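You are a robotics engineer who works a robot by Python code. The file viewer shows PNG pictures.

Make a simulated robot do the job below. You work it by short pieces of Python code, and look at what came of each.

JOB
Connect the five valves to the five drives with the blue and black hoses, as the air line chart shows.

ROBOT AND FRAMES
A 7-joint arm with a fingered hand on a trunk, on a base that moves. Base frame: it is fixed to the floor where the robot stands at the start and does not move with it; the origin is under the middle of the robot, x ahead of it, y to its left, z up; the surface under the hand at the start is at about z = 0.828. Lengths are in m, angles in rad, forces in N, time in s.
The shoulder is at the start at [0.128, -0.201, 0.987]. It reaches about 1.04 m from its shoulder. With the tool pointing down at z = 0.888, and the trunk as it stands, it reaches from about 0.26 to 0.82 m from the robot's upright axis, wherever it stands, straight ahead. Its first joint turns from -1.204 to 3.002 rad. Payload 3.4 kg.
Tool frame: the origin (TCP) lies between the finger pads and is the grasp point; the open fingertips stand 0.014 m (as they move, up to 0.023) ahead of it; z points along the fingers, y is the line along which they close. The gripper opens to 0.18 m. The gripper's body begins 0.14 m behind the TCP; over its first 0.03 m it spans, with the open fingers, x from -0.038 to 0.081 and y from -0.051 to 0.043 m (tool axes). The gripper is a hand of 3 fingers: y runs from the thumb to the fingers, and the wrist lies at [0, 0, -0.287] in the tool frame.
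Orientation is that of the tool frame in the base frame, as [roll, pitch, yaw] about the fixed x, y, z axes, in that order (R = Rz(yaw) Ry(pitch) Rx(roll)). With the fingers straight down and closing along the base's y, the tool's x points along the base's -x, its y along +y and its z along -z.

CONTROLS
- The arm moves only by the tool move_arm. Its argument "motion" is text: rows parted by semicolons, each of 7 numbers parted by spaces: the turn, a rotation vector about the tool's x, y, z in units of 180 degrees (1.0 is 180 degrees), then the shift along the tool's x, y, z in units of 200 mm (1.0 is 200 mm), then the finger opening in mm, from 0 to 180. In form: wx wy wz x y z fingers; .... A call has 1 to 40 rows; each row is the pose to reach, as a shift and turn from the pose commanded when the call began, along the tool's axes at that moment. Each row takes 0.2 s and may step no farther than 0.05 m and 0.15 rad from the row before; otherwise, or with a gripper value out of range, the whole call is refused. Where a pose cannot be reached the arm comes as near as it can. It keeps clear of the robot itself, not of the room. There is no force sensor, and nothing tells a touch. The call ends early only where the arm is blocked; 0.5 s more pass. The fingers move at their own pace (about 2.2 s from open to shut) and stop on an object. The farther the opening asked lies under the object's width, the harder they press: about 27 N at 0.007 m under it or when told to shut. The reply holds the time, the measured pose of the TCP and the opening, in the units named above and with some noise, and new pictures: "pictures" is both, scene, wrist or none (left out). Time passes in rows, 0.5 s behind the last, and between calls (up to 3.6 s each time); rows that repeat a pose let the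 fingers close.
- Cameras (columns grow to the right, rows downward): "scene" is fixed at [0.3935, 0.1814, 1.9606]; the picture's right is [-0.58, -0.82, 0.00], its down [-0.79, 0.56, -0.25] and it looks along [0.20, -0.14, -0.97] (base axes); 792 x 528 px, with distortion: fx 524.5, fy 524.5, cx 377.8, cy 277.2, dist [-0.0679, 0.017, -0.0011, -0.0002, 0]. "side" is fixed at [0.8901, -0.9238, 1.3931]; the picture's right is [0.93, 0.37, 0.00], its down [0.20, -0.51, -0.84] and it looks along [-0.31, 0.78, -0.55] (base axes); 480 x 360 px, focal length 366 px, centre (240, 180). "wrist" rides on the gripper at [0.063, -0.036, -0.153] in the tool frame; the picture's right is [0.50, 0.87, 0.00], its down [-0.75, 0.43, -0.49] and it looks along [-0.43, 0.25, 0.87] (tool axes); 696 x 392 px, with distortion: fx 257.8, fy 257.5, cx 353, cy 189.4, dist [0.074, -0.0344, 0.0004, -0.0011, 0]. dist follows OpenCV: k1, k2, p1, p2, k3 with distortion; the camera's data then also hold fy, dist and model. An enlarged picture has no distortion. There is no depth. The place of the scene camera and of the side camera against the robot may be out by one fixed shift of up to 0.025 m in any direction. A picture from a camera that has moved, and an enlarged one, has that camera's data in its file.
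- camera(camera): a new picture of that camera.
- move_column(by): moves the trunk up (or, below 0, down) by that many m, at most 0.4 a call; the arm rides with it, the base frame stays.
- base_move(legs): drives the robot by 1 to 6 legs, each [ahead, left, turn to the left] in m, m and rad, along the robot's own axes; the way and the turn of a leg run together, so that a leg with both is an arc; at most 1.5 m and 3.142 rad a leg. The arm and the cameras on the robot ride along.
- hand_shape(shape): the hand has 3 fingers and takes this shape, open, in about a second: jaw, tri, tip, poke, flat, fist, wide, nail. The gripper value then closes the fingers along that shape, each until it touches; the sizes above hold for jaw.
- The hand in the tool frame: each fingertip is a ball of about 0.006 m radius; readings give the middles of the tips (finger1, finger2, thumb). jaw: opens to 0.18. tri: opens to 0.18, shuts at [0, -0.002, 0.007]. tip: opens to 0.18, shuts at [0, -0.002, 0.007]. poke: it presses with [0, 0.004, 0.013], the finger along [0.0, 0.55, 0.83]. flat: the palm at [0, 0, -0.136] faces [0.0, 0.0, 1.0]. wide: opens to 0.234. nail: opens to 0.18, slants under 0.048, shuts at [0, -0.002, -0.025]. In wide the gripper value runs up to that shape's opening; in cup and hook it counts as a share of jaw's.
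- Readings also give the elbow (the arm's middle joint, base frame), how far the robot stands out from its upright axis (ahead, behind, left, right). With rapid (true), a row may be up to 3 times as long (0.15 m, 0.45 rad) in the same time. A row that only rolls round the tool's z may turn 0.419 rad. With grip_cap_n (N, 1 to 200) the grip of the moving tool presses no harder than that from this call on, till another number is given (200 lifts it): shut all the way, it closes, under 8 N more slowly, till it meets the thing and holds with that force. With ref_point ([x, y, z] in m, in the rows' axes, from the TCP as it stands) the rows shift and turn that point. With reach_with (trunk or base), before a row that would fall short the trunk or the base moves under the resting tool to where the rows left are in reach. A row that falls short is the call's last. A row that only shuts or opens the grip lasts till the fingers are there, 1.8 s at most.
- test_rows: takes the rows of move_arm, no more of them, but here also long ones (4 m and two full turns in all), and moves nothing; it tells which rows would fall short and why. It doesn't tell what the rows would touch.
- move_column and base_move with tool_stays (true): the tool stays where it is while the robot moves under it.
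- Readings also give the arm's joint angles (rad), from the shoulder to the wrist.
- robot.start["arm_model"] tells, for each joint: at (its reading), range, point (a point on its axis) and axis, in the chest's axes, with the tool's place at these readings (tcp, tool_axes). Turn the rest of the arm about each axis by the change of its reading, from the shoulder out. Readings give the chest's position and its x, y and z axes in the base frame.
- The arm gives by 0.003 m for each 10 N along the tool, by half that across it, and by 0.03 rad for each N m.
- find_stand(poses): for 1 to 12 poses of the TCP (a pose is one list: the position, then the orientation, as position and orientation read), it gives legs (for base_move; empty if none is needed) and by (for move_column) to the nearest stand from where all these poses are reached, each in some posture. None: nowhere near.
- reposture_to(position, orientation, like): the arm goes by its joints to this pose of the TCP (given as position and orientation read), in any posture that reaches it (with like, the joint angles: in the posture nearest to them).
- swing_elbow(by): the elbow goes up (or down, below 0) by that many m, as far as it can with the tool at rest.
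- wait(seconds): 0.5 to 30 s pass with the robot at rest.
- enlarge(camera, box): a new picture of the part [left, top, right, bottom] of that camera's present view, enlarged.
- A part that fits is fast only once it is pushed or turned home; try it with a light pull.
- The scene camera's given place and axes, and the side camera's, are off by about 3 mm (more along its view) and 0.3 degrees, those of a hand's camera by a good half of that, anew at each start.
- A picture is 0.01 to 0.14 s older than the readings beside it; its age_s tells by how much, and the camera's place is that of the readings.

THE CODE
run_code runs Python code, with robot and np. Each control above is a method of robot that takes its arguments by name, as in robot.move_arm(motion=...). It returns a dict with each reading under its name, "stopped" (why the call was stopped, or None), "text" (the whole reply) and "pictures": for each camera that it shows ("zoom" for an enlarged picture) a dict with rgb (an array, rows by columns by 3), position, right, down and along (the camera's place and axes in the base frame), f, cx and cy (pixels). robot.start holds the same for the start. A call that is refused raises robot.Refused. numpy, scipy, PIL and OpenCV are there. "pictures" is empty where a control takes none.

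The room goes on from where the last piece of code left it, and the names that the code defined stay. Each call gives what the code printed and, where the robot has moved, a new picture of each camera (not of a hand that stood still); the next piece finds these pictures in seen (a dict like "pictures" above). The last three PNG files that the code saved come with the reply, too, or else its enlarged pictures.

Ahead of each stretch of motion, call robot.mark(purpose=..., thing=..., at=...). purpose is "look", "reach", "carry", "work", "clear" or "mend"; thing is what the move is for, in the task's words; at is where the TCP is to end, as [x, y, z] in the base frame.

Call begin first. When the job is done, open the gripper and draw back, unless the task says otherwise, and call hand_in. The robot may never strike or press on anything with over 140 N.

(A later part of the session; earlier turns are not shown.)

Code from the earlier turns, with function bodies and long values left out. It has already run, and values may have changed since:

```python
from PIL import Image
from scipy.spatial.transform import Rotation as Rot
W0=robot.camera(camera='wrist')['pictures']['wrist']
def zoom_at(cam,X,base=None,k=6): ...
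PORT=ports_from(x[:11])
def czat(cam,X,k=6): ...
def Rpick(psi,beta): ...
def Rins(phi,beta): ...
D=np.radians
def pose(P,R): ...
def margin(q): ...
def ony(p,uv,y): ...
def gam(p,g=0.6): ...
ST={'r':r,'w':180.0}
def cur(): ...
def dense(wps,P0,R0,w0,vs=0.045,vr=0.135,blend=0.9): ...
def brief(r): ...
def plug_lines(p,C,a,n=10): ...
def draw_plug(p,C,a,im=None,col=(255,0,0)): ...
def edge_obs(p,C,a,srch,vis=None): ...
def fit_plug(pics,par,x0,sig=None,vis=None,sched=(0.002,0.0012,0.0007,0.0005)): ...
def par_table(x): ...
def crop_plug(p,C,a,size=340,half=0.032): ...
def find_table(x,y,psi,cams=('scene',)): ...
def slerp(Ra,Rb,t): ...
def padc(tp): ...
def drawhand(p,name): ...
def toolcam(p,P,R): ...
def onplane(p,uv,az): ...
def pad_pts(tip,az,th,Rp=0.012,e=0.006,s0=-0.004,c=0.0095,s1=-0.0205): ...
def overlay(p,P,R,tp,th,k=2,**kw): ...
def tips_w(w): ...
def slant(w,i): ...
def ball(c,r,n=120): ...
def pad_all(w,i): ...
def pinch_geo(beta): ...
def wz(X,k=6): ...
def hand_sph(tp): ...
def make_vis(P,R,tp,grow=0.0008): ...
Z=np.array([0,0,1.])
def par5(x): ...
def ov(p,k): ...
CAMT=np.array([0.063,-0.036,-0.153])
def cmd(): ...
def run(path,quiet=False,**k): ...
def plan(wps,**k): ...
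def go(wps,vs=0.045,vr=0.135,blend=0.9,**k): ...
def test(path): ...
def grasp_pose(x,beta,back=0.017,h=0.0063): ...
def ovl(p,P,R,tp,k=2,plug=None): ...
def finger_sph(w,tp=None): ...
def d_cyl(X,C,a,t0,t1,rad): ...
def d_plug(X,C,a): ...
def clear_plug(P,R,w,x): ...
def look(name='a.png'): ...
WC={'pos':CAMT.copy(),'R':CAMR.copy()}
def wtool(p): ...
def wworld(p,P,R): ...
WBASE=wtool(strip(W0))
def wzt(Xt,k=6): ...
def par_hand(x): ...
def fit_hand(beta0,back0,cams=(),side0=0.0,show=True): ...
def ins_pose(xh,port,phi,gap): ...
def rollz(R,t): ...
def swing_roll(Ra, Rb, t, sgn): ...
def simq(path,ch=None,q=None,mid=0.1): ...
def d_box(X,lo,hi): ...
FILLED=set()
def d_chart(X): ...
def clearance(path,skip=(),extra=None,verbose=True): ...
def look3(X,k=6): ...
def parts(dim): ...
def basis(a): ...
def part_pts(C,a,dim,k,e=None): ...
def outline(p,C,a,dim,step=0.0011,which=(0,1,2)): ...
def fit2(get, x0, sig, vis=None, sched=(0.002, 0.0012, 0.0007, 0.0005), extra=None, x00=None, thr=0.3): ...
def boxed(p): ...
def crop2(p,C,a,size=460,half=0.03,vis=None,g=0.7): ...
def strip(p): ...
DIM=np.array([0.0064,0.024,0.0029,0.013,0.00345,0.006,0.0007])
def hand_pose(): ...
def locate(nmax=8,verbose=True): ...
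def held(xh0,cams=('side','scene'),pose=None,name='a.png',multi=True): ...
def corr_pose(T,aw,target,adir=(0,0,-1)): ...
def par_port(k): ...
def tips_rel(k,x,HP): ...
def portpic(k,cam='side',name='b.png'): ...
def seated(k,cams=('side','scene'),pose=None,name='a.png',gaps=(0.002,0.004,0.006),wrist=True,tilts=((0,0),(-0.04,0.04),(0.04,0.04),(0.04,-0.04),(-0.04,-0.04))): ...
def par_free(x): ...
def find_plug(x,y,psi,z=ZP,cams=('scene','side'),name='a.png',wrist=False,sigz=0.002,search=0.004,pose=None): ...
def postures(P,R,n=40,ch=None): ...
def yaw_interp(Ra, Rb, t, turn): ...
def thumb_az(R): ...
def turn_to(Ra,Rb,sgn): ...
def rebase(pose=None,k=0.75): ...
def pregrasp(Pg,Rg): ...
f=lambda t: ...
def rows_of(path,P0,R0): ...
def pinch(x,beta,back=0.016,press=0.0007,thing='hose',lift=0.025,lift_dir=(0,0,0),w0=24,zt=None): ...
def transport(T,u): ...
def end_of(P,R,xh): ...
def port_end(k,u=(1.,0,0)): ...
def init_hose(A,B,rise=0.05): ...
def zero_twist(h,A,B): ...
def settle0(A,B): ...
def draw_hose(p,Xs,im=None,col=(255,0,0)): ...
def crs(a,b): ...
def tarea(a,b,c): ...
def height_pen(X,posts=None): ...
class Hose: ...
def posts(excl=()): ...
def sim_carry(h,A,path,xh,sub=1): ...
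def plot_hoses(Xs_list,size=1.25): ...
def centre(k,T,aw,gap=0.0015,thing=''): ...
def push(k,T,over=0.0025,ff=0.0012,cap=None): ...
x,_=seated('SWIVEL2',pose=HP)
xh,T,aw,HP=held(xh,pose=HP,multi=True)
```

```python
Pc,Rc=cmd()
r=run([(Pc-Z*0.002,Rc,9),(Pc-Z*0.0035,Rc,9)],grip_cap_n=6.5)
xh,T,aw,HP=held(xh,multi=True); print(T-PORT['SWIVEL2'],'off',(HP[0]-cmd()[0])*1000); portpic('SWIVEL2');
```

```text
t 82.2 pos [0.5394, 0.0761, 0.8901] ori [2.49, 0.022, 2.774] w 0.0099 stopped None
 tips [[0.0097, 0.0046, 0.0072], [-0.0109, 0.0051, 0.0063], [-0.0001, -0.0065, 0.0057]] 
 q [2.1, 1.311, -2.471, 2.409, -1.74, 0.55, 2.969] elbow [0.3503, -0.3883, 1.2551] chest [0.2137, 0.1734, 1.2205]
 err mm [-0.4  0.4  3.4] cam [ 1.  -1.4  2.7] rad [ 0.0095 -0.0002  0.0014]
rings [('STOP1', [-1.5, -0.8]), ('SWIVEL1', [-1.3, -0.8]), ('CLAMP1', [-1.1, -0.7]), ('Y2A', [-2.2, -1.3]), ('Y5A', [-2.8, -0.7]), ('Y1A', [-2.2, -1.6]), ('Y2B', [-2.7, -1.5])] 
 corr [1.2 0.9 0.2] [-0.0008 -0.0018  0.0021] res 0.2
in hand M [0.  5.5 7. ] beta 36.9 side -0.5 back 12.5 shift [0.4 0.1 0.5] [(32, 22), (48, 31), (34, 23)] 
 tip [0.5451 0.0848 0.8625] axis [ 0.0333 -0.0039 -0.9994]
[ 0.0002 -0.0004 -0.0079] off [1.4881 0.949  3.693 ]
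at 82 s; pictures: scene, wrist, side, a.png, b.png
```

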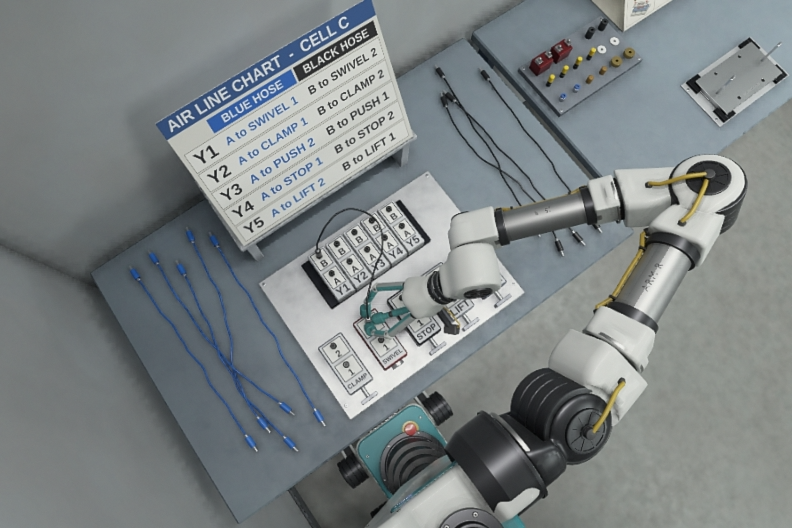

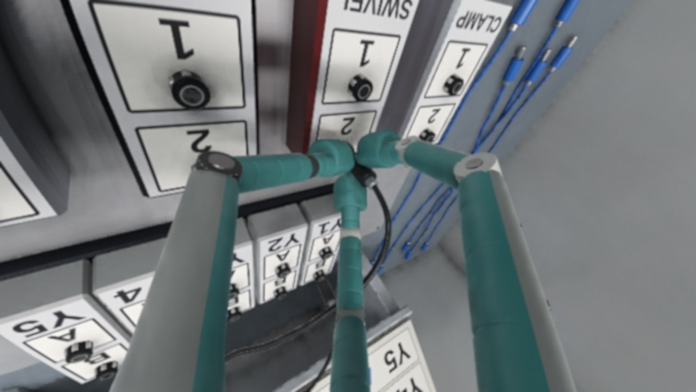

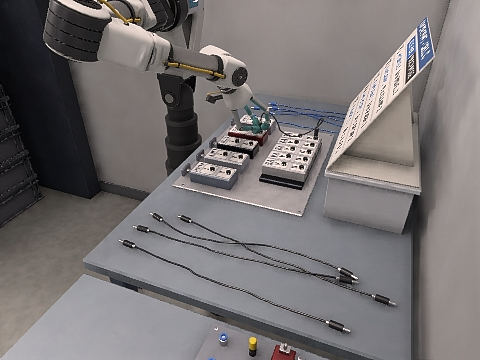

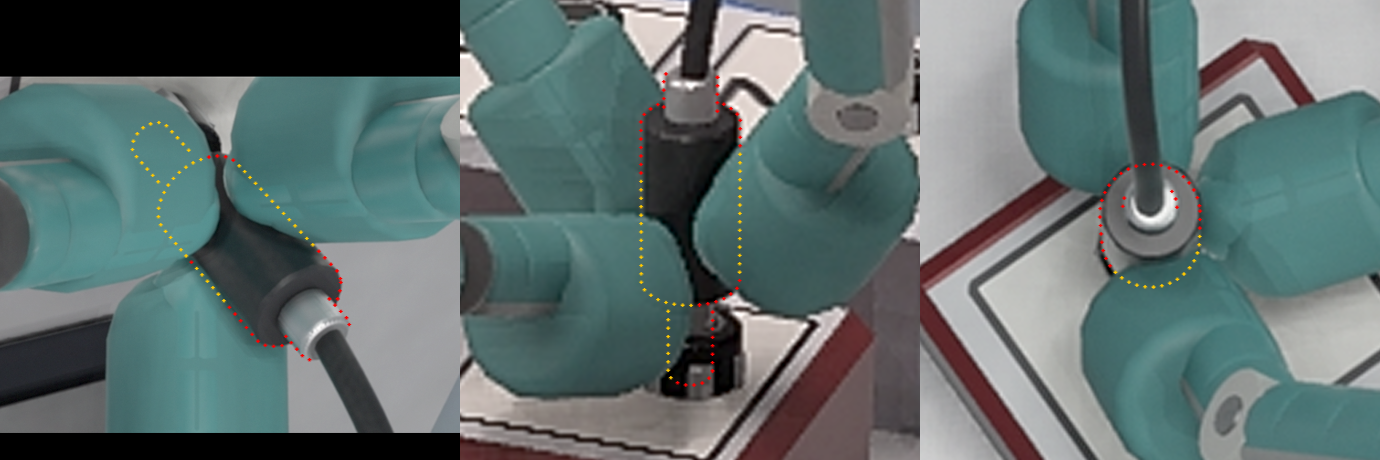

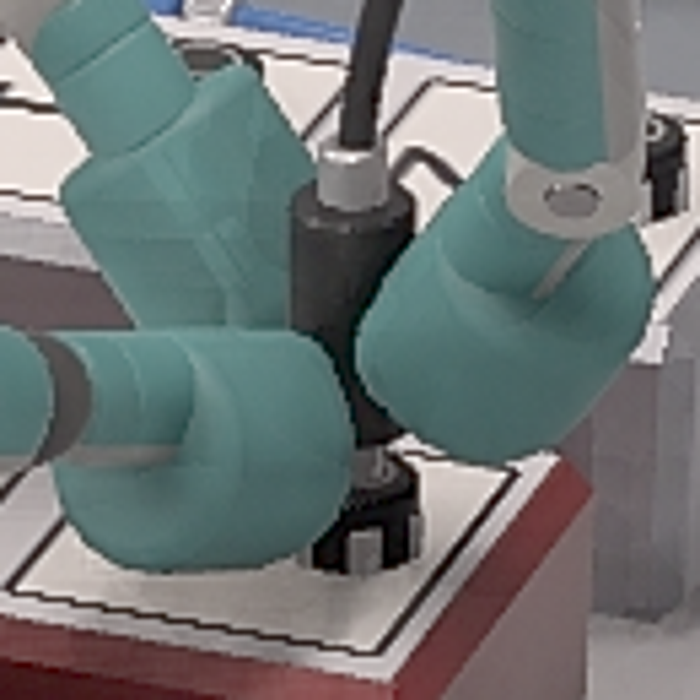

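```python
Pc,Rc=cmd(); n=-Rc[:,1].copy(); n[2]=0; n/=np.linalg.norm(n)
r=run([(Pc-n*0.001-Z*0.001,Rc,4),(Pc-n*0.0015-Z*0.0035,Rc,4)],grip_cap_n=12)
xh,T,aw,HP=held(xh,multi=True); print(T-PORT['SWIVEL2'],'off',(HP[0]-cmd()[0])*1000); portpic('SWIVEL2');
```

```text
t 83.0 pos [0.5395, 0.0767, 0.8866] ori [2.49, 0.024, 2.774] w 0.0098 stopped None
 tips [[0.008, 0.0012, 0.0057], [-0.0104, 0.0052, 0.0071], [-0.0001, -0.0014, 0.0034]] 
 q [2.089, 1.302, -2.468, 2.407, -1.754, 0.543, 2.983] elbow [0.3545, -0.387, 1.2508] chest [0.2135, 0.1729, 1.2205]
 err mm [-0.8 -0.4  3.4] cam [ 0.4 -2.8  2.6] rad [ 0.0087 -0.0021  0.0014]
rings [('STOP1', [-1.9, -1.0]), ('SWIVEL1', [-1.7, -1.6]), ('CLAMP1', [-1.4, -2.1]), ('Y2A', [-3.4, -1.7]), ('Y5A', [-3.9, -0.4]), ('Y1A', [-3.3, -2.1]), ('Y2B', [-4.0, -1.9])] 
 corr [1.2 1.  0.8] [-0.0005 -0.0008  0.0019] res 0.1
in hand M [0.1 4.8 7.1] beta 37.3 side 4.0 back 12.2 shift [-1.   0.3 -0.6] [(27, 14), (46, 32), (29, 10)] 
 tip [0.5436 0.0847 0.86  ] axis [-0.0412  0.0169 -0.999 ]
[-0.0013 -0.0004 -0.0104] off [ 1.0723 -0.0775  4.3702]
at 83 s; pictures: scene, wrist, side, a.png, b.png
```

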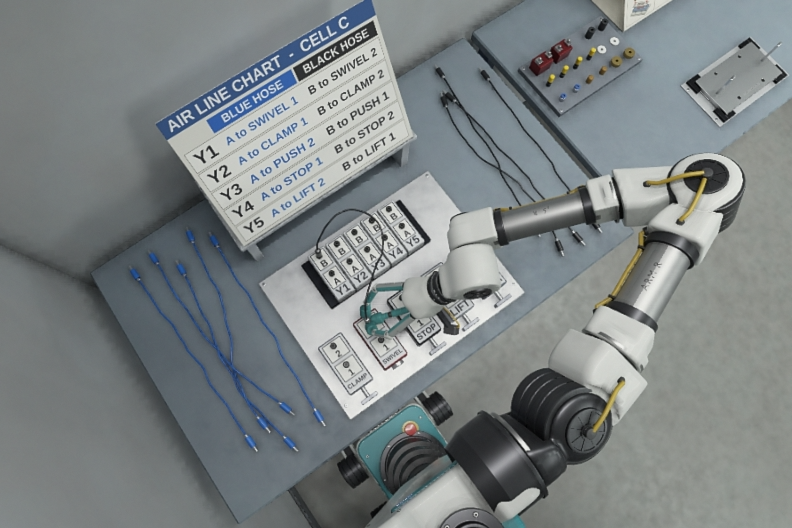

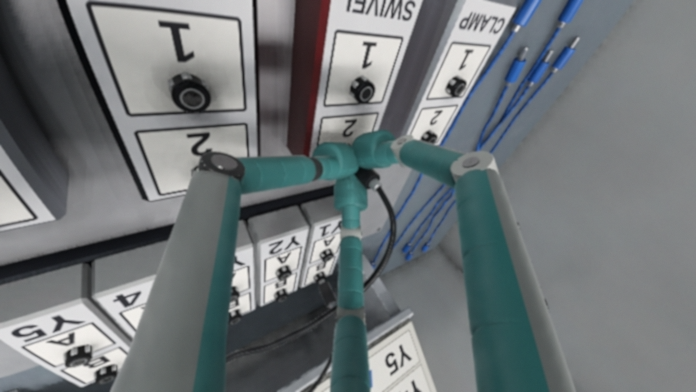

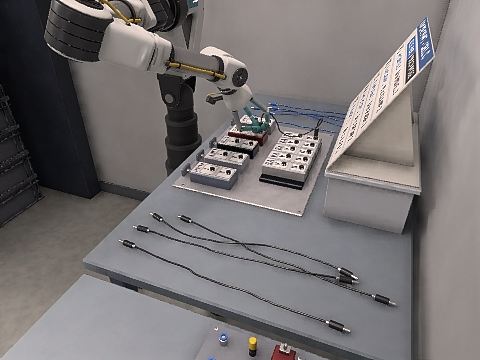

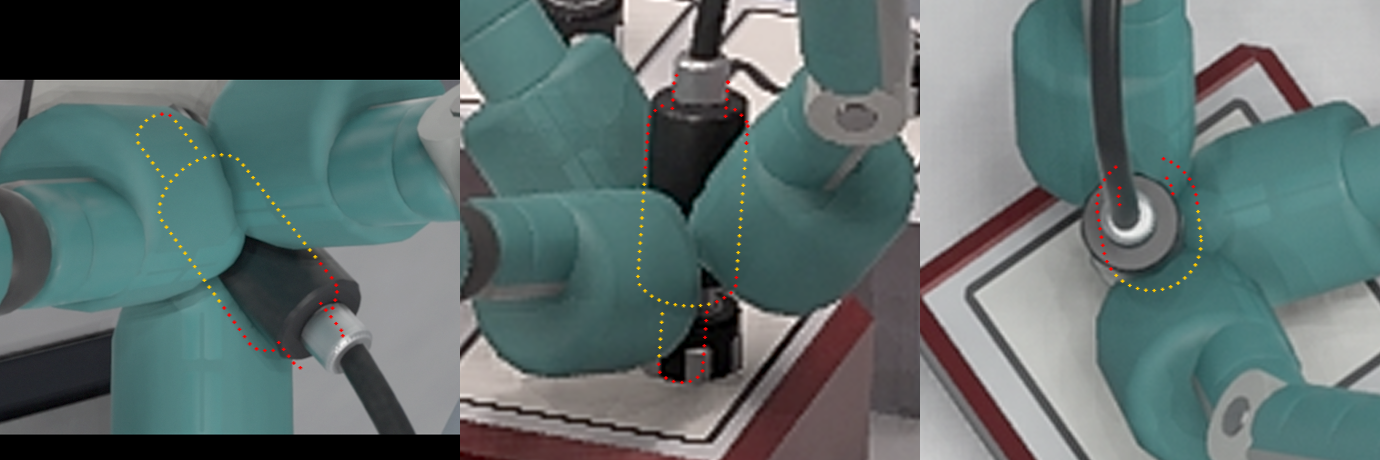

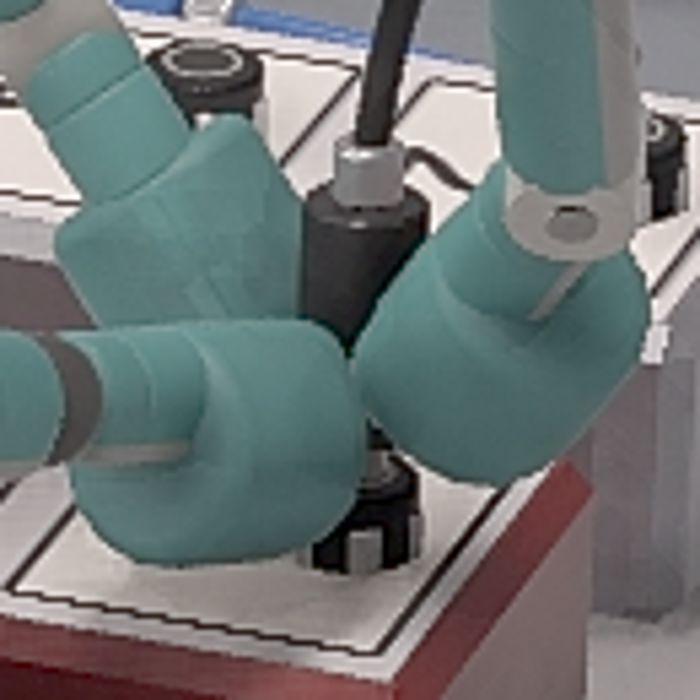

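```python
Pc,Rc=cmd(); ST['cmd']=(Pc+np.array([0.0015,0.0006,0.0008]),Rc); Pc,Rc=cmd()
Rn=Rins(D(285),0.0); Pn=PORT['SWIVEL2']+Z*(0.005+0.018+0.0068)
robot.mark(purpose='work',thing='black hose into SWIVEL 2',at=list(map(float,Pn)))
path=[(Pc+Z*0.004,Rc,24)]+dense([(Pn,Rn,24)],Pc+Z*0.004,Rc,24,blend=0.3,vr=0.145)
t=test(path); assert 'every row' in t; r=run(path)
def seated(k,cams=('side','scene'),pose=None,name='a.png',g0=0.0045,dg=(-0.002,-0.001,0.001,0.002),wrist=True,tilts=((0,0),(-0.05,0.05),(0.05,0.05),(0.05,-0.05),(-0.05,-0.05))):
    P,R=hand_pose() if pose is None else pose; tp=np.array(ST['r']['fingertips']); vis=make_vis(P,R,tp,grow=0.0003); X=PORT[k]+Z*0.012
    pics=[boxed(czat(c,X)) for c in cams]
    if wrist: pics.append(boxed(wworld(zoom_at('wrist',X,wworld(WBASE,P,R)),P,R)))
    pf=par_port(k); top=PORT[k][2]
    def vis2(o,X): return vis(o,X)*(X[:,2]>top+0.002)
    get=lambda x:[(p,*pf(x),DIM,vis2) for p in pics]; x00=np.array([g0,0,0,0,0]); sig=np.array([.004,.05,.05,.0005,.0005]); c=[]
    def one(x0,sched):
        x,q,o=fit2(get,x0,sig,sched=sched,x00=x00); c.append((sum(b_-0.3*(a_-b_) for a_,b_ in q),x,q))
    for tl in tilts: one([g0,*tl,0,0],(0.002,0.001,0.0005))
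    xb=max(c,key=lambda t:t[0])[1]
    for d in dg: one(xb+[d,0,0,0,0],(0.0012,0.0006))
    _,x,q=max(c,key=lambda t:t[0]); print(k,'gap mm %.1f'%(x[0]*1000),'tilt',np.round(x[1:3],3),'off',np.round(x[3:]*1000,1),q)
    im=np.hstack([crop2(p,C,a,vis=vis2) for p,C,a,_,_ in get(x)])
    if name: Image.fromarray(im).save(name)
    return x,im
FILLED.add('SWIVEL2')
HP=locate(); print('off',(HP[0]-cmd()[0])*1000)
x,_=seated('SWIVEL2',pose=HP,g0=0.005); portpic('SWIVEL2');
```

```text
8 rows: every row is in reach

t 85.9 pos [0.5432, 0.083, 0.8991] ori [3.141, 0.005, -2.885] w 0.024 stopped None
 tips [[0.0156, 0.0084, 0.0072], [-0.0153, 0.0092, 0.0083], [0.0001, -0.0179, 0.0075]] 
 q [1.953, 0.691, -2.08, 2.215, -1.536, 1.19, 2.77] elbow [0.5357, -0.2429, 1.3215] chest [0.2144, 0.1737, 1.2324]
 err mm [-1.7 -2.1 -1.1] cam [-0.7 -1.7 -1. ] rad [ 0.0019 -0.0047 -0.0052]
rings [('SWIVEL1', [-0.1, -2.1]), ('STOP2', [-0.4, -1.8]), ('CLAMP2', [-0.1, -2.4]), ('Y4A', [-0.6, -1.9]), ('Y5A', [-0.7, -1.8])] 
 corr [0.1 1.9 0.5] [0.0004 0.0006 0.0012] res 0.3
off [-0.6041  0.0121 -0.3959]
SWIVEL2 gap mm 4.8 tilt [-0.006 -0.053] off [-0.3 -0.2] [(4, 4), (37, 0), (59, 51)]
at 86 s; pictures: scene, wrist, side, a.png, b.png
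```

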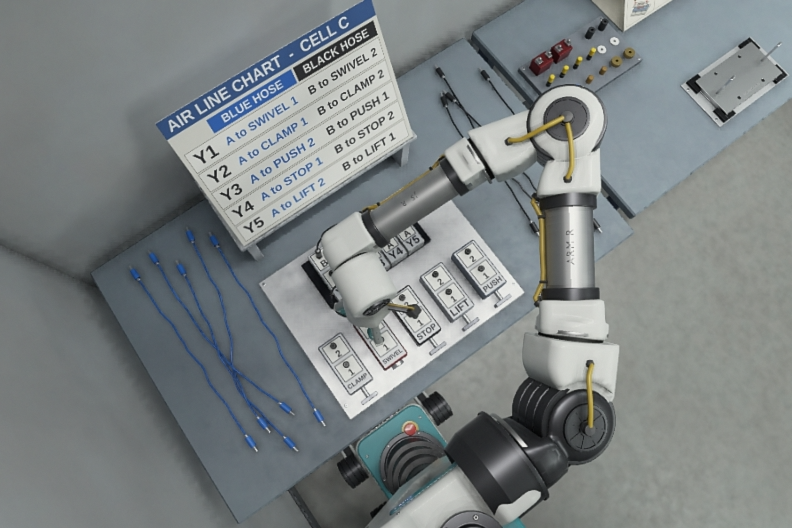

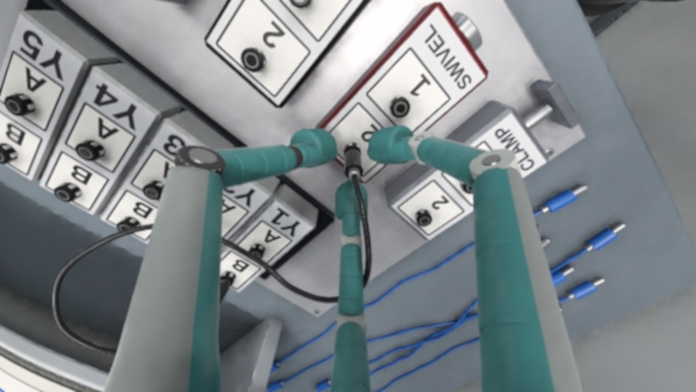

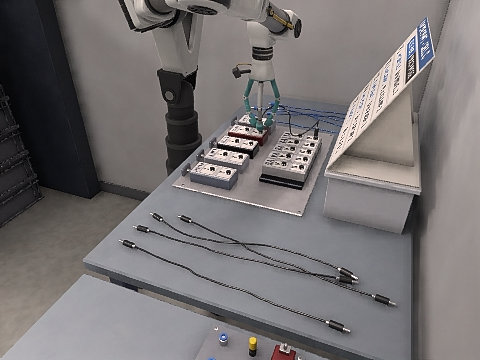

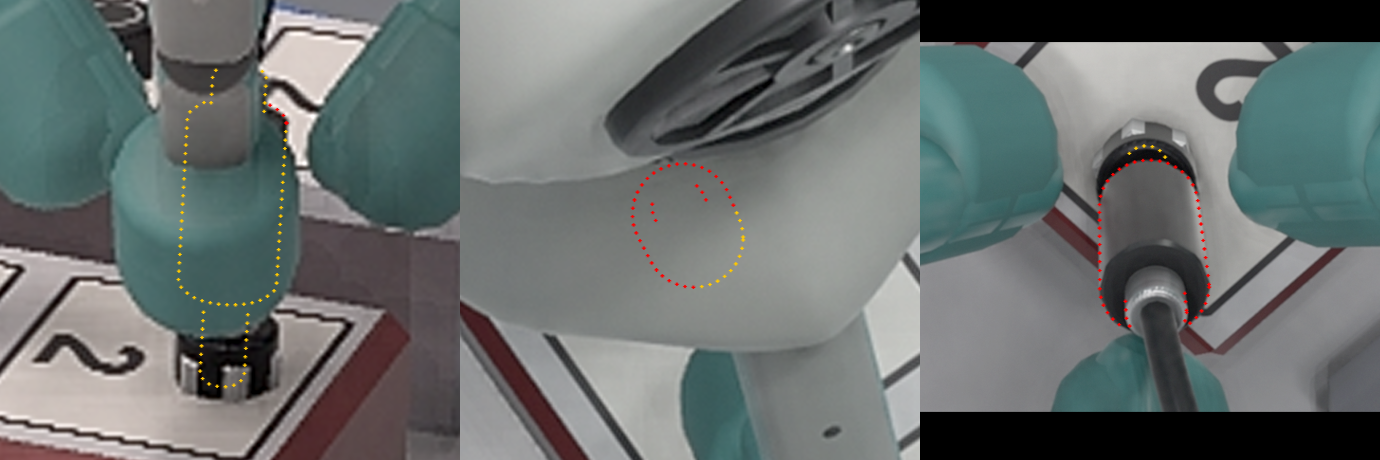

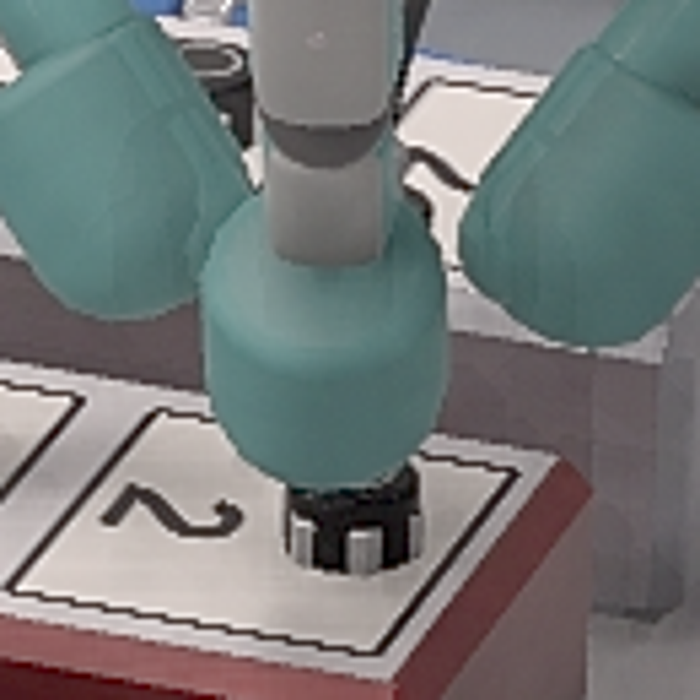

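```python
ST['cmd']=HP; C,a=par_port('SWIVEL2')(x); Pc,Rc=cmd()
Pn=C-a*0.018+Z*0.0068; P2=np.r_[PORT['SWIVEL2'][:2],Pn[2]]; Pn=(Pn+P2)/2
r=run([(Pn,Rc,4),(P2-Z*0.003,Rc,4),(P2-Z*0.006,Rc,4),(P2-Z*0.0085,Rc,4)],grip_cap_n=14)
HP=locate(); print('off',(HP[0]-cmd()[0])*1000)
x,_=seated('SWIVEL2',cams=(),pose=HP,g0=0.004); tips_rel('SWIVEL2',x,HP)
```

```text
t 88.0 pos [0.5439, 0.0845, 0.8971] ori [3.141, 0.007, -2.885] w 0.0094 stopped None
 tips [[0.009, 0.0063, 0.0062], [-0.0091, 0.003, 0.0061], [-0.0002, -0.0085, 0.0062]] 
 q [1.943, 0.686, -2.079, 2.206, -1.545, 1.187, 2.772] elbow [0.5347, -0.2398, 1.3185] chest [0.2135, 0.1747, 1.2316]
 err mm [-1.  -0.6  5.6] cam [-1.7  0.5  6.5] rad [ 0.0001 -0.0025 -0.0012]
rings [('SWIVEL1', [-1.9, -1.3]), ('STOP2', [-1.9, -1.6]), ('CLAMP2', [-1.5, -0.9]), ('Y3A', [-1.0, -1.8]), ('Y1A', [-0.8, -1.3]), ('Y4A', [-1.1, -2.1])] 
 corr [ 1.9  1.5 -0.7] [-0.0001  0.0012  0.0013] res 0.3
off [0.7984 1.4052 5.3751]
SWIVEL2 gap mm 4.0 tilt [ 0.019 -0.056] off [-0.3 -0.1] [(33, 29)]
tips rel port [[-9.5, 5.2, 20.2], [8.9, 6.6, 20.4], [3.2, -6.7, 20.3]] dist to plug [3.4 4.7 2.2]
at 88 s; pictures: scene, wrist, side, a.png
```

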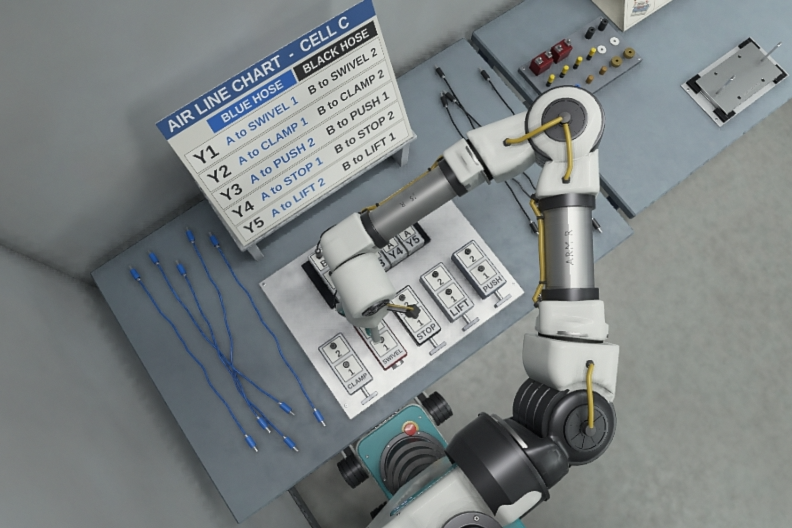

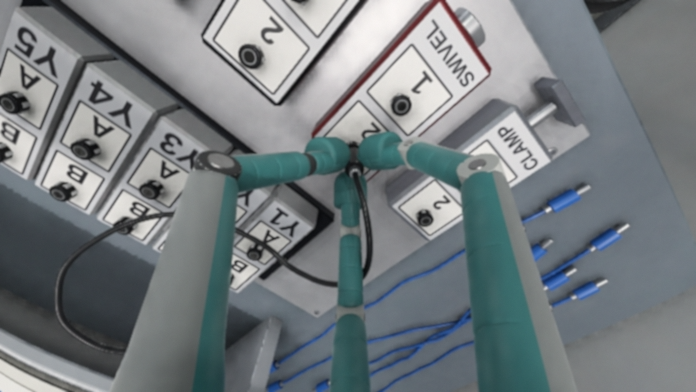

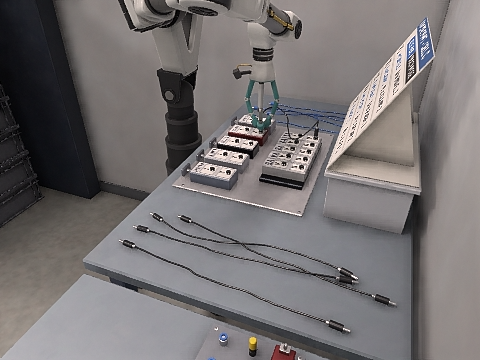

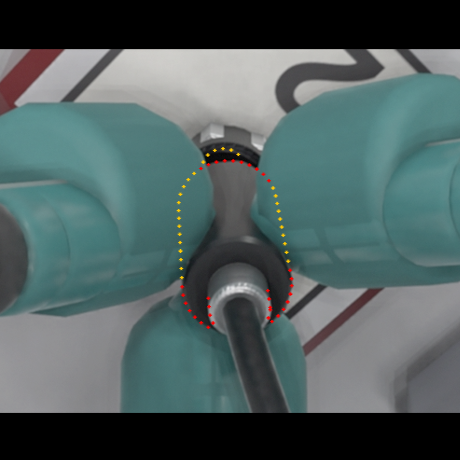

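```python
def release(k,thing,up=0.075,w=28):
    Pc,Rc=cmd(); P,R=hand_pose(); z0=max(P[2],Pc[2]); B=np.r_[Pc[:2],z0]
    robot.mark(purpose='clear',thing=thing,at=list(map(float,B+Z*up)))
    return run([(B-Z*0.001,Rc,w),(B+Z*0.008,Rc,w),(B+Z*(up*0.5),Rc,w),(B+Z*up,Rc,w)],grip_cap_n=5)
r=release('SWIVEL2','black hose in SWIVEL 2')
HP=locate(); x,_=seated('SWIVEL2',cams=('side',),pose=HP,g0=0.004)
Image.fromarray(np.hstack([portpic('SWIVEL2',name=None),portpic('Y1B',name=None)])).save('b.png')
xb=find_plug(0.445,0.280,D(178),cams=('scene',),sigz=0.0002,name='c.png')
Pg,Rg=grasp_pose(xb[[0,1,3]],D(44),0.017)
print(np.round(postures(Pg,Rg),2))
```

```text
t 89.4 pos [0.5464, 0.0852, 0.9721] ori [3.141, 0.005, -2.885] w 0.0292 stopped None
 tips [[0.0179, 0.0096, 0.0067], [-0.0179, 0.0101, 0.0073], [-0.0002, -0.0209, 0.0068]] 
 q [2.07, 0.726, -1.991, 2.217, -1.367, 1.292, 2.709] elbow [0.5143, -0.254, 1.3552] chest [0.2149, 0.1746, 1.2313]
 err mm [ 1.5  0.1 -0.5] cam [ 2.2  0.6 -0.4] rad [-0.0004 -0.0006 -0.0012]
rings [('SWIVEL1', [0.5, -1.5]), ('STOP2', [0.4, -1.4]), ('CLAMP2', [0.7, -1.5]), ('Y1A', [0.8, -1.5]), ('Y4A', [0.5, -1.5]), ('Y5A', [0.4, -1.5]), ('Y4B', [0.8, -1.7]), ('Y5B', [0.6, -1.7])] 
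 corr [-0.4  1.4  0.1] [-0.0001  0.0017  0.0009] res 0.4
SWIVEL2 gap mm 3.8 tilt [ 0.004 -0.031] off [-0.1  0.1] [(70, 59), (54, 48)]
plug [0.4472 0.2808 0.8265] psi 177.4 pitch 0.1 [(99, 79)]
[[ 1.3   0.24 -1.63  1.82  2.05 -1.48  1.59  0.59 -0.08  1.11]
 [ 0.86  0.19 -1.15  1.84  1.74 -1.93  1.73  0.52 -0.06  0.98]
 [ 0.83  0.18 -1.12  1.84  1.72 -1.97  1.74  0.51 -0.06  0.97]
 [ 0.82  0.17 -1.11  1.84  1.71 -1.98  1.74  0.51 -0.06  0.97]
 [ 1.9  -0.11 -2.3   1.71  2.83 -1.02  1.    0.6   0.05  1.32]
 [ 1.2   0.22 -1.65  1.46 -1.19  1.59 -1.87  0.58 -0.08  1.07]
 [ 1.12  0.22 -1.54  1.46 -1.27  1.67 -1.85  0.57 -0.07  1.05]
 [ 1.3   0.22 -1.79  1.47 -1.07  1.5  -1.92  0.59 -0.07  1.1 ]
 [ 1.08  0.22 -1.49  1.45 -1.31  1.7  -1.84  0.56 -0.07  1.04]
 [ 1.38  0.2  -1.9   1.48 -0.98  1.42 -1.96  0.6  -0.07  1.13]
 [ 1.43  0.19 -1.97  1.49 -0.92  1.38 -1.99  0.61 -0.06  1.15]
 [ 0.96  0.19 -1.32  1.45 -1.44  1.83 -1.81  0.54 -0.06  1.  ]
 [ 0.93  0.18 -1.28  1.45 -1.47  1.86 -1.81  0.54 -0.06  1.  ]
 [ 1.51  0.16 -2.07  1.5  -0.82  1.3  -2.05  0.61 -0.06  1.17]
 [ 0.89  0.17 -1.21  1.45 -1.53  1.91 -1.81  0.53 -0.06  0.98]
 [ 0.88  0.16 -1.2   1.45 -1.54  1.92 -1.81  0.52 -0.05  0.98]
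 [ 0.88  0.16 -1.2   1.45 -1.54  1.92 -1.81  0.52 -0.05  0.98]
 [ 0.88  0.16 -1.2   1.45 -1.54  1.92 -1.81  0.52 -0.05  0.98]
 [ 0.87  0.16 -1.19  1.45 -1.55  1.93 -1.81  0.52 -0.05  0.98]
 [ 1.83 -0.05 -2.54  1.59 -0.27  1.06 -2.42  0.61  0.02  1.29]]
at 90 s; pictures: scene, wrist, side, a.png, b.png, c.png
```

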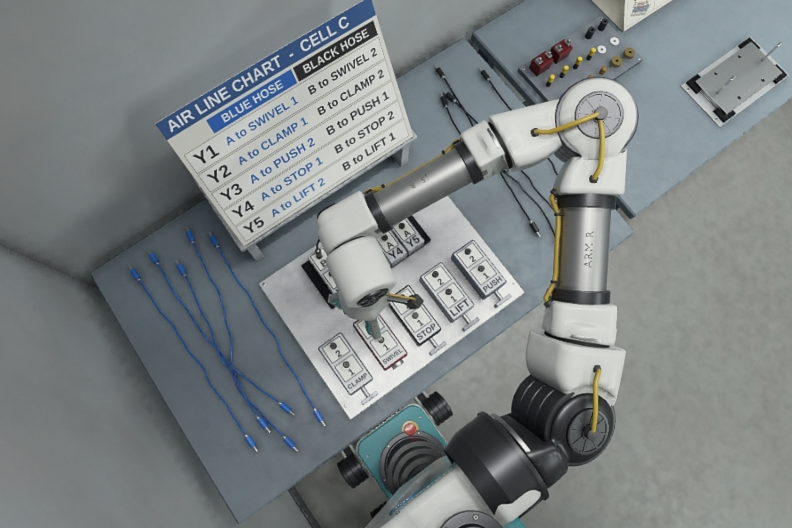

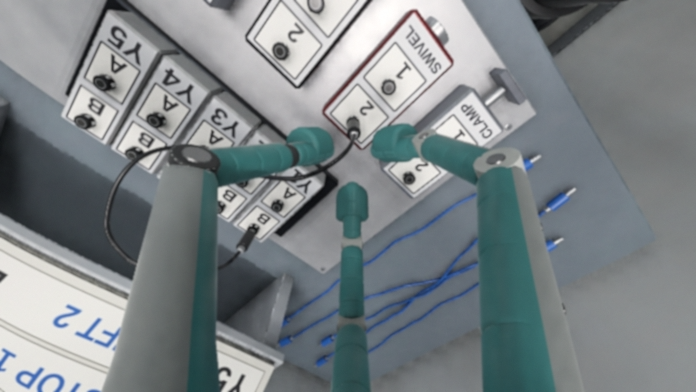

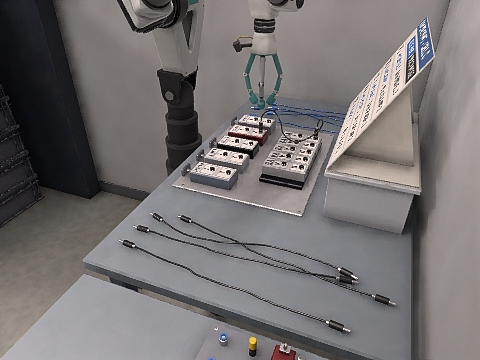

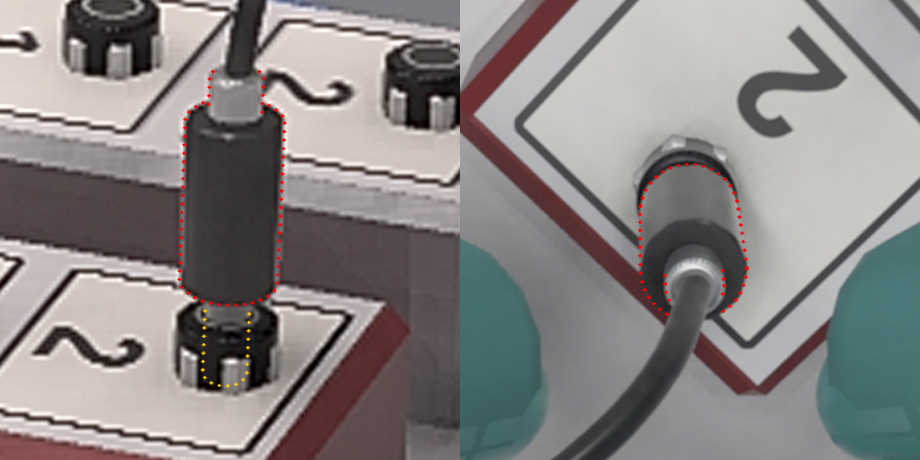

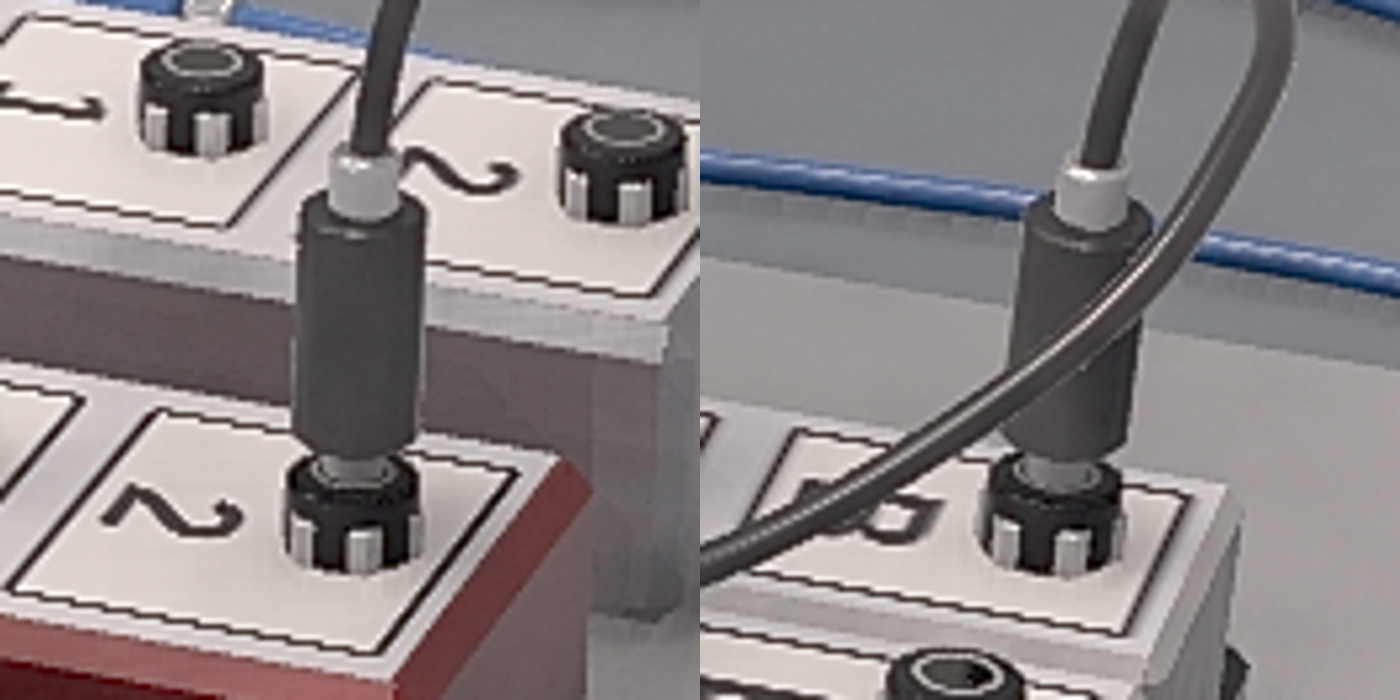

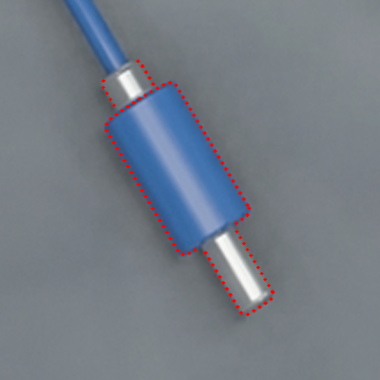

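```python
WC['pos']=CAMT+np.array([0,0.0013,0]); WBASE=wtool(strip(W0)); WBASE['rgb']=W0['rgb']
def steps(path):
    P0,R0=cmd(); o=[]
    for P,R,w in path:
        v=Rot.from_matrix(R0.T@R).as_rotvec(); o.append((np.linalg.norm(P-P0),np.linalg.norm(v),np.linalg.norm(v[:2]))); P0,R0=P,R
    return np.array(o)
rebase(); Pc,Rc=cmd(); pre=pregrasp(Pg,Rg); tn=turn_to(Rc,Rg,+1); print(np.degrees(tn))
wps=[([0.535,0.13,1.02],rollz(Rc,-1.2),28,2.0),([0.51,0.22,1.02],rollz(Rc,-2.8),24,2.0),([0.50,0.25,1.0],rollz(Rc,-3.3),24,1.0)]
Rm=wps[-1][1]; tn2=turn_to(Rm,Rg,+1)
wps+=[([0.48,0.28,0.91],yaw_interp(Rm,Rg,0.85,tn2),24),(pre+Z*0.015,Rg,24,0.7),(pre,Rg,24,0.4)]
path=plan(wps,vr=0.14); print(np.round(steps(path),3).T); clearance(path); t=test(path); print(np.round(simq(path)[::4],2))
```

```text
252.7091356715664
[[0.006 0.011 0.014 0.015 0.015 0.014 0.016 0.016 0.016 0.016 0.014 0.011 0.011 0.01  0.01  0.011 0.012 0.011 0.012 0.011 0.012 0.012 0.013 0.017 0.018 0.013
  0.007]
 [0.115 0.206 0.254 0.279 0.28  0.266 0.28  0.28  0.266 0.273 0.241 0.176 0.149 0.138 0.126 0.135 0.139 0.133 0.14  0.133 0.14  0.138 0.121 0.107 0.078 0.036
  0.01 ]
 [0.    0.    0.    0.    0.    0.    0.    0.    0.    0.    0.    0.    0.001 0.009 0.034 0.069 0.084 0.082 0.087 0.082 0.087 0.086 0.079 0.077 0.061 0.029
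  0.008]]
clear mm: [('table', np.float64(17.5), 26), ('board', np.float64(20.1), 26), ('CLAMP', np.float64(21.5), 26), ('CLAMP2', np.float64(40.5), 26), ('CLAMP1', np.float64(48.3), 26)]
27 rows: every row is in reach

[[ 2.01  0.74 -1.92  2.2  -1.38  1.34  2.59  0.    0.52 -0.26  1.34]
 [ 1.96  0.64 -1.74  2.17 -1.32  1.45  1.67  0.    0.54 -0.23  1.34]
 [ 1.9   0.46 -1.64  2.12 -1.33  1.49  0.72  0.    0.58 -0.16  1.33]
 [ 1.88  0.31 -1.64  2.06 -1.35  1.47 -0.02  0.    0.59 -0.11  1.33]
 [ 1.72  0.35 -1.64  2.   -1.33  1.38 -0.61  0.    0.6  -0.12  1.27]
 [ 1.49  0.37 -1.63  1.8  -1.19  1.4  -1.31  0.    0.6  -0.13  1.18]
 [ 1.32  0.25 -1.69  1.51 -1.09  1.55 -1.84  0.    0.59 -0.08  1.12]]
at 90 s; pictures: scene, wrist, side
```

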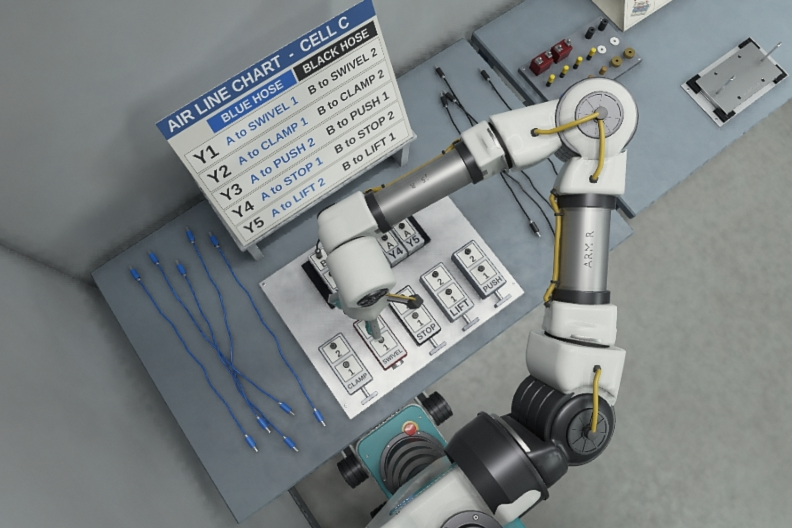

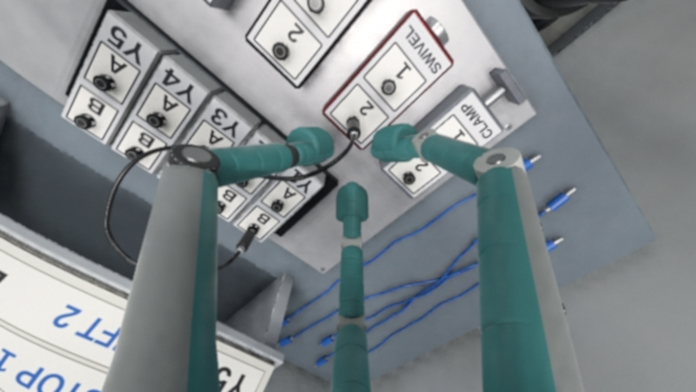

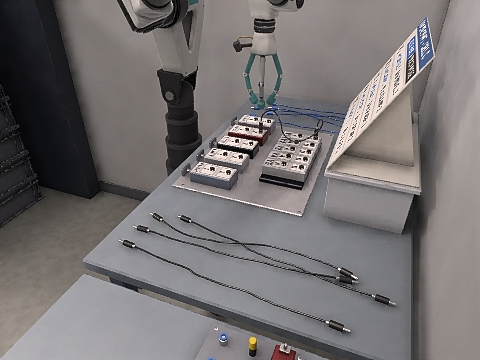

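```python
path=plan([(Pc+[-0.005,0.01,0.04],Rc,28,0.8)]+wps,vr=0.138); print(steps(path).max(0))
robot.mark(purpose='reach',thing='blue hose',at=list(map(float,Pg)))
try: r=run(path)
except robot.Refused as e: print('refused',e)
else: xb2=find_plug(*xb[[0,1,3]],cams=(),wrist=True,sigz=0.0001,search=0,name='a.png')
```

```text
[0.0171 0.276  0.0853]
refused row 3 steps farther than a row can; nothing moved
at 90 s; pictures: scene, wrist, side
```

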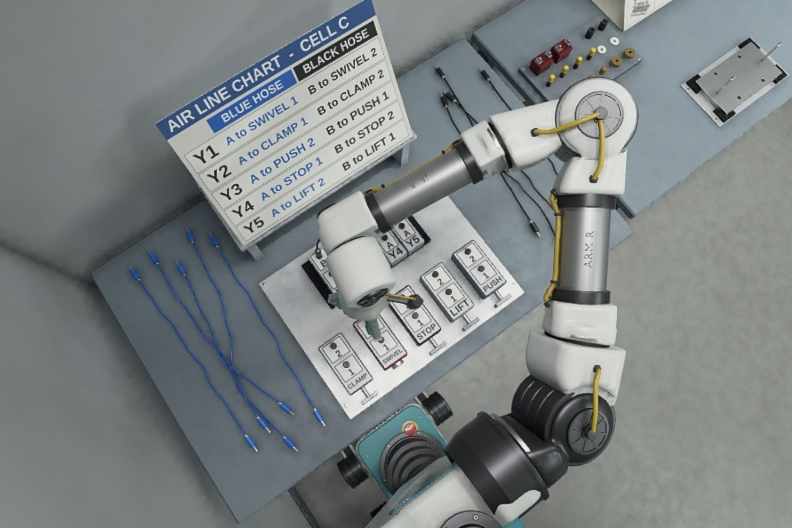

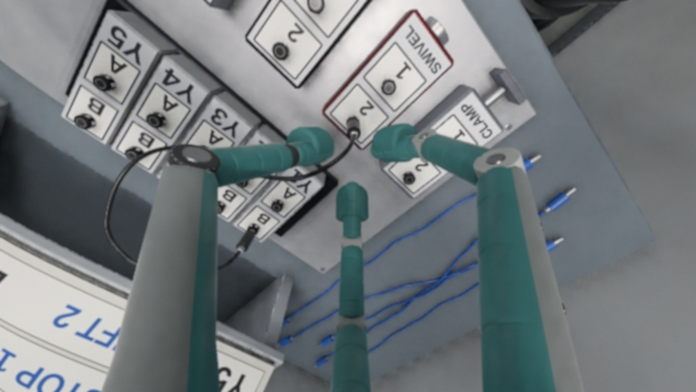

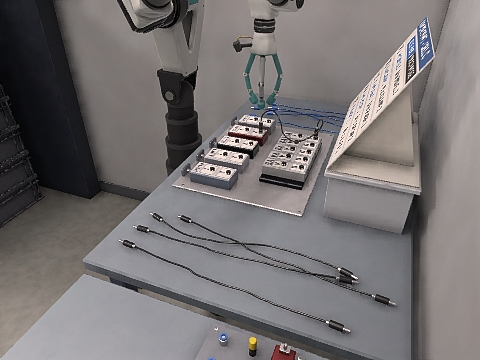

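```python
f=lambda t:yaw_interp(Rc,Rg,t,tn)
wps=[(Pc+[-0.005,0.01,0.04],f(0.03),28,0.8),([0.52,0.18,1.03],f(0.35),24),([0.49,0.27,0.99],f(0.7),24),([0.475,0.28,0.91],f(0.95),24),(pre+Z*0.015,Rg,24,0.7),(pre,Rg,24,0.4)]
path=plan(wps,vr=0.142); print(steps(path).max(0)); clearance(path); t=test(path); assert 'every row' in t
r=run(path)
xb2=find_plug(*xb[[0,1,3]],cams=(),wrist=True,sigz=0.0001,search=0,name='a.png')
```

```text
[0.0168 0.142  0.089 ]
clear mm: [('table', np.float64(17.5), 35), ('board', np.float64(20.1), 35), ('CLAMP', np.float64(21.5), 35), ('CLAMP2', np.float64(40.5), 35), ('CLAMP1', np.float64(48.3), 34)]
36 rows: every row is in reach

t 98.0 pos [0.4612, 0.2795, 0.8546] ori [-2.331, 0.002, 1.53] w 0.0252 stopped None
 tips [[0.0175, 0.0094, 0.0065], [-0.0155, 0.0098, 0.0084], [-0.0001, -0.0187, 0.0069]] 
 q [1.312, 0.218, -1.756, 1.473, -1.065, 1.531, -1.904] elbow [0.5928, -0.0714, 1.1118] chest [0.2156, 0.1767, 1.2317]
 err mm [-3.9 -0.5 -0.1] cam [-3.1 -0.2  0.3] rad [-0.0017  0.0078  0.0041]
plug [0.4455 0.2805 0.8265] psi 177.1 pitch -0.0 [(74, 53)]
at 98 s; pictures: scene, wrist, side, a.png
```

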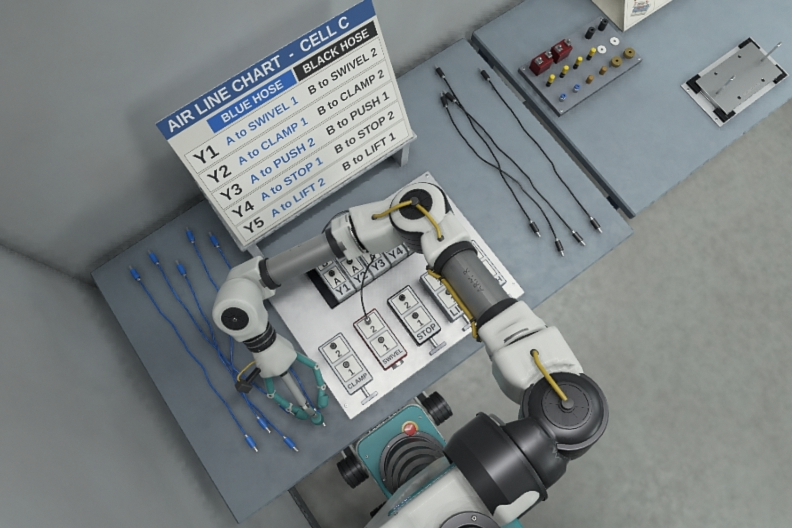

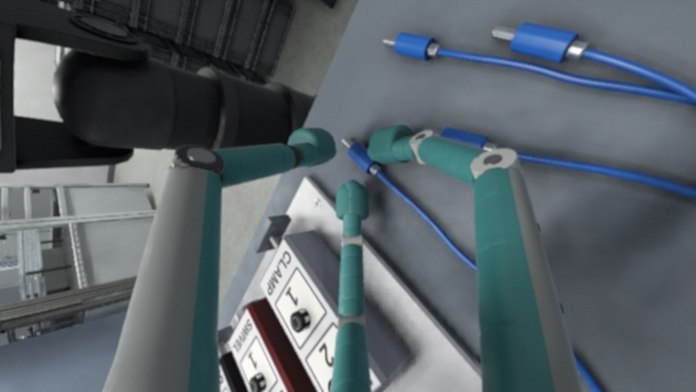

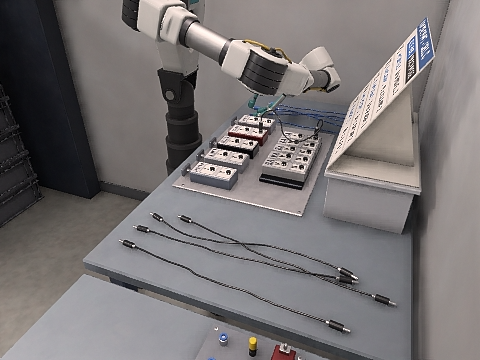

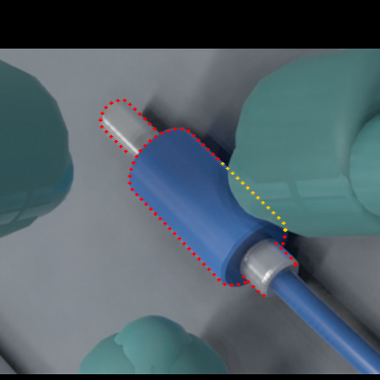

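```python
rebase(k=0.9); xg=(xb+xb2)[[0,1,3]]/2
print(clear_plug(*grasp_pose(xg,D(44),0.016),24,[0.4997,0.3275,D(198)]))
ok=pinch(xg,D(44),thing='blue hose',lift_dir=(0.003,0,0))
xh,T,aw,HP=held(np.array([0,0.005,0.007,D(40),0,0.015]),cams=('scene',),pose=hand_pose())
```

```text
-0.0005735509106049499
t 99.7 pos [0.4513, 0.2801, 0.8348] ori [-2.346, -0.002, 1.52] w 0.0127 stopped None
 tips [[0.0119, 0.0051, 0.0067], [-0.0117, 0.0042, 0.0061], [0.0004, -0.0133, 0.0066]] 
 q [1.285, 0.223, -1.77, 1.489, -1.098, 1.491, -1.895] elbow [0.59, -0.0761, 1.1017] chest [0.2153, 0.1767, 1.2318]
 err mm [ 1.  -0.4 -0.7] cam [ 1.7 -0.5  1.3] rad [ 0.0016 -0.0073 -0.0027]
span 0.023600000000000003
t 101.1 pos [0.4542, 0.2796, 0.861] ori [-2.346, -0.002, 1.52] w 0.0099 stopped None
 tips [[0.0105, 0.004, 0.006], [-0.0113, 0.0044, 0.007], [0.0003, -0.0079, 0.0055]] 
 q [1.33, 0.23, -1.761, 1.522, -1.061, 1.499, -1.869] elbow [0.5941, -0.0782, 1.1149] chest [0.2143, 0.1759, 1.2297]
 err mm [ 0.9 -0.9 -0.2] cam [-0.3 -1.   0.3] rad [ 0.0016 -0.0073 -0.0027]
in hand M [0.4 5.3 7.2] beta 42.1 side -0.2 back 15.3 shift [-0.   0.1 -0. ] [(33, 30), (28, 19)] 
 tip [0.4244 0.2816 0.8509] axis [-0.9981  0.0477 -0.0398]
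at 101 s; pictures: scene, wrist, side, a.png
```

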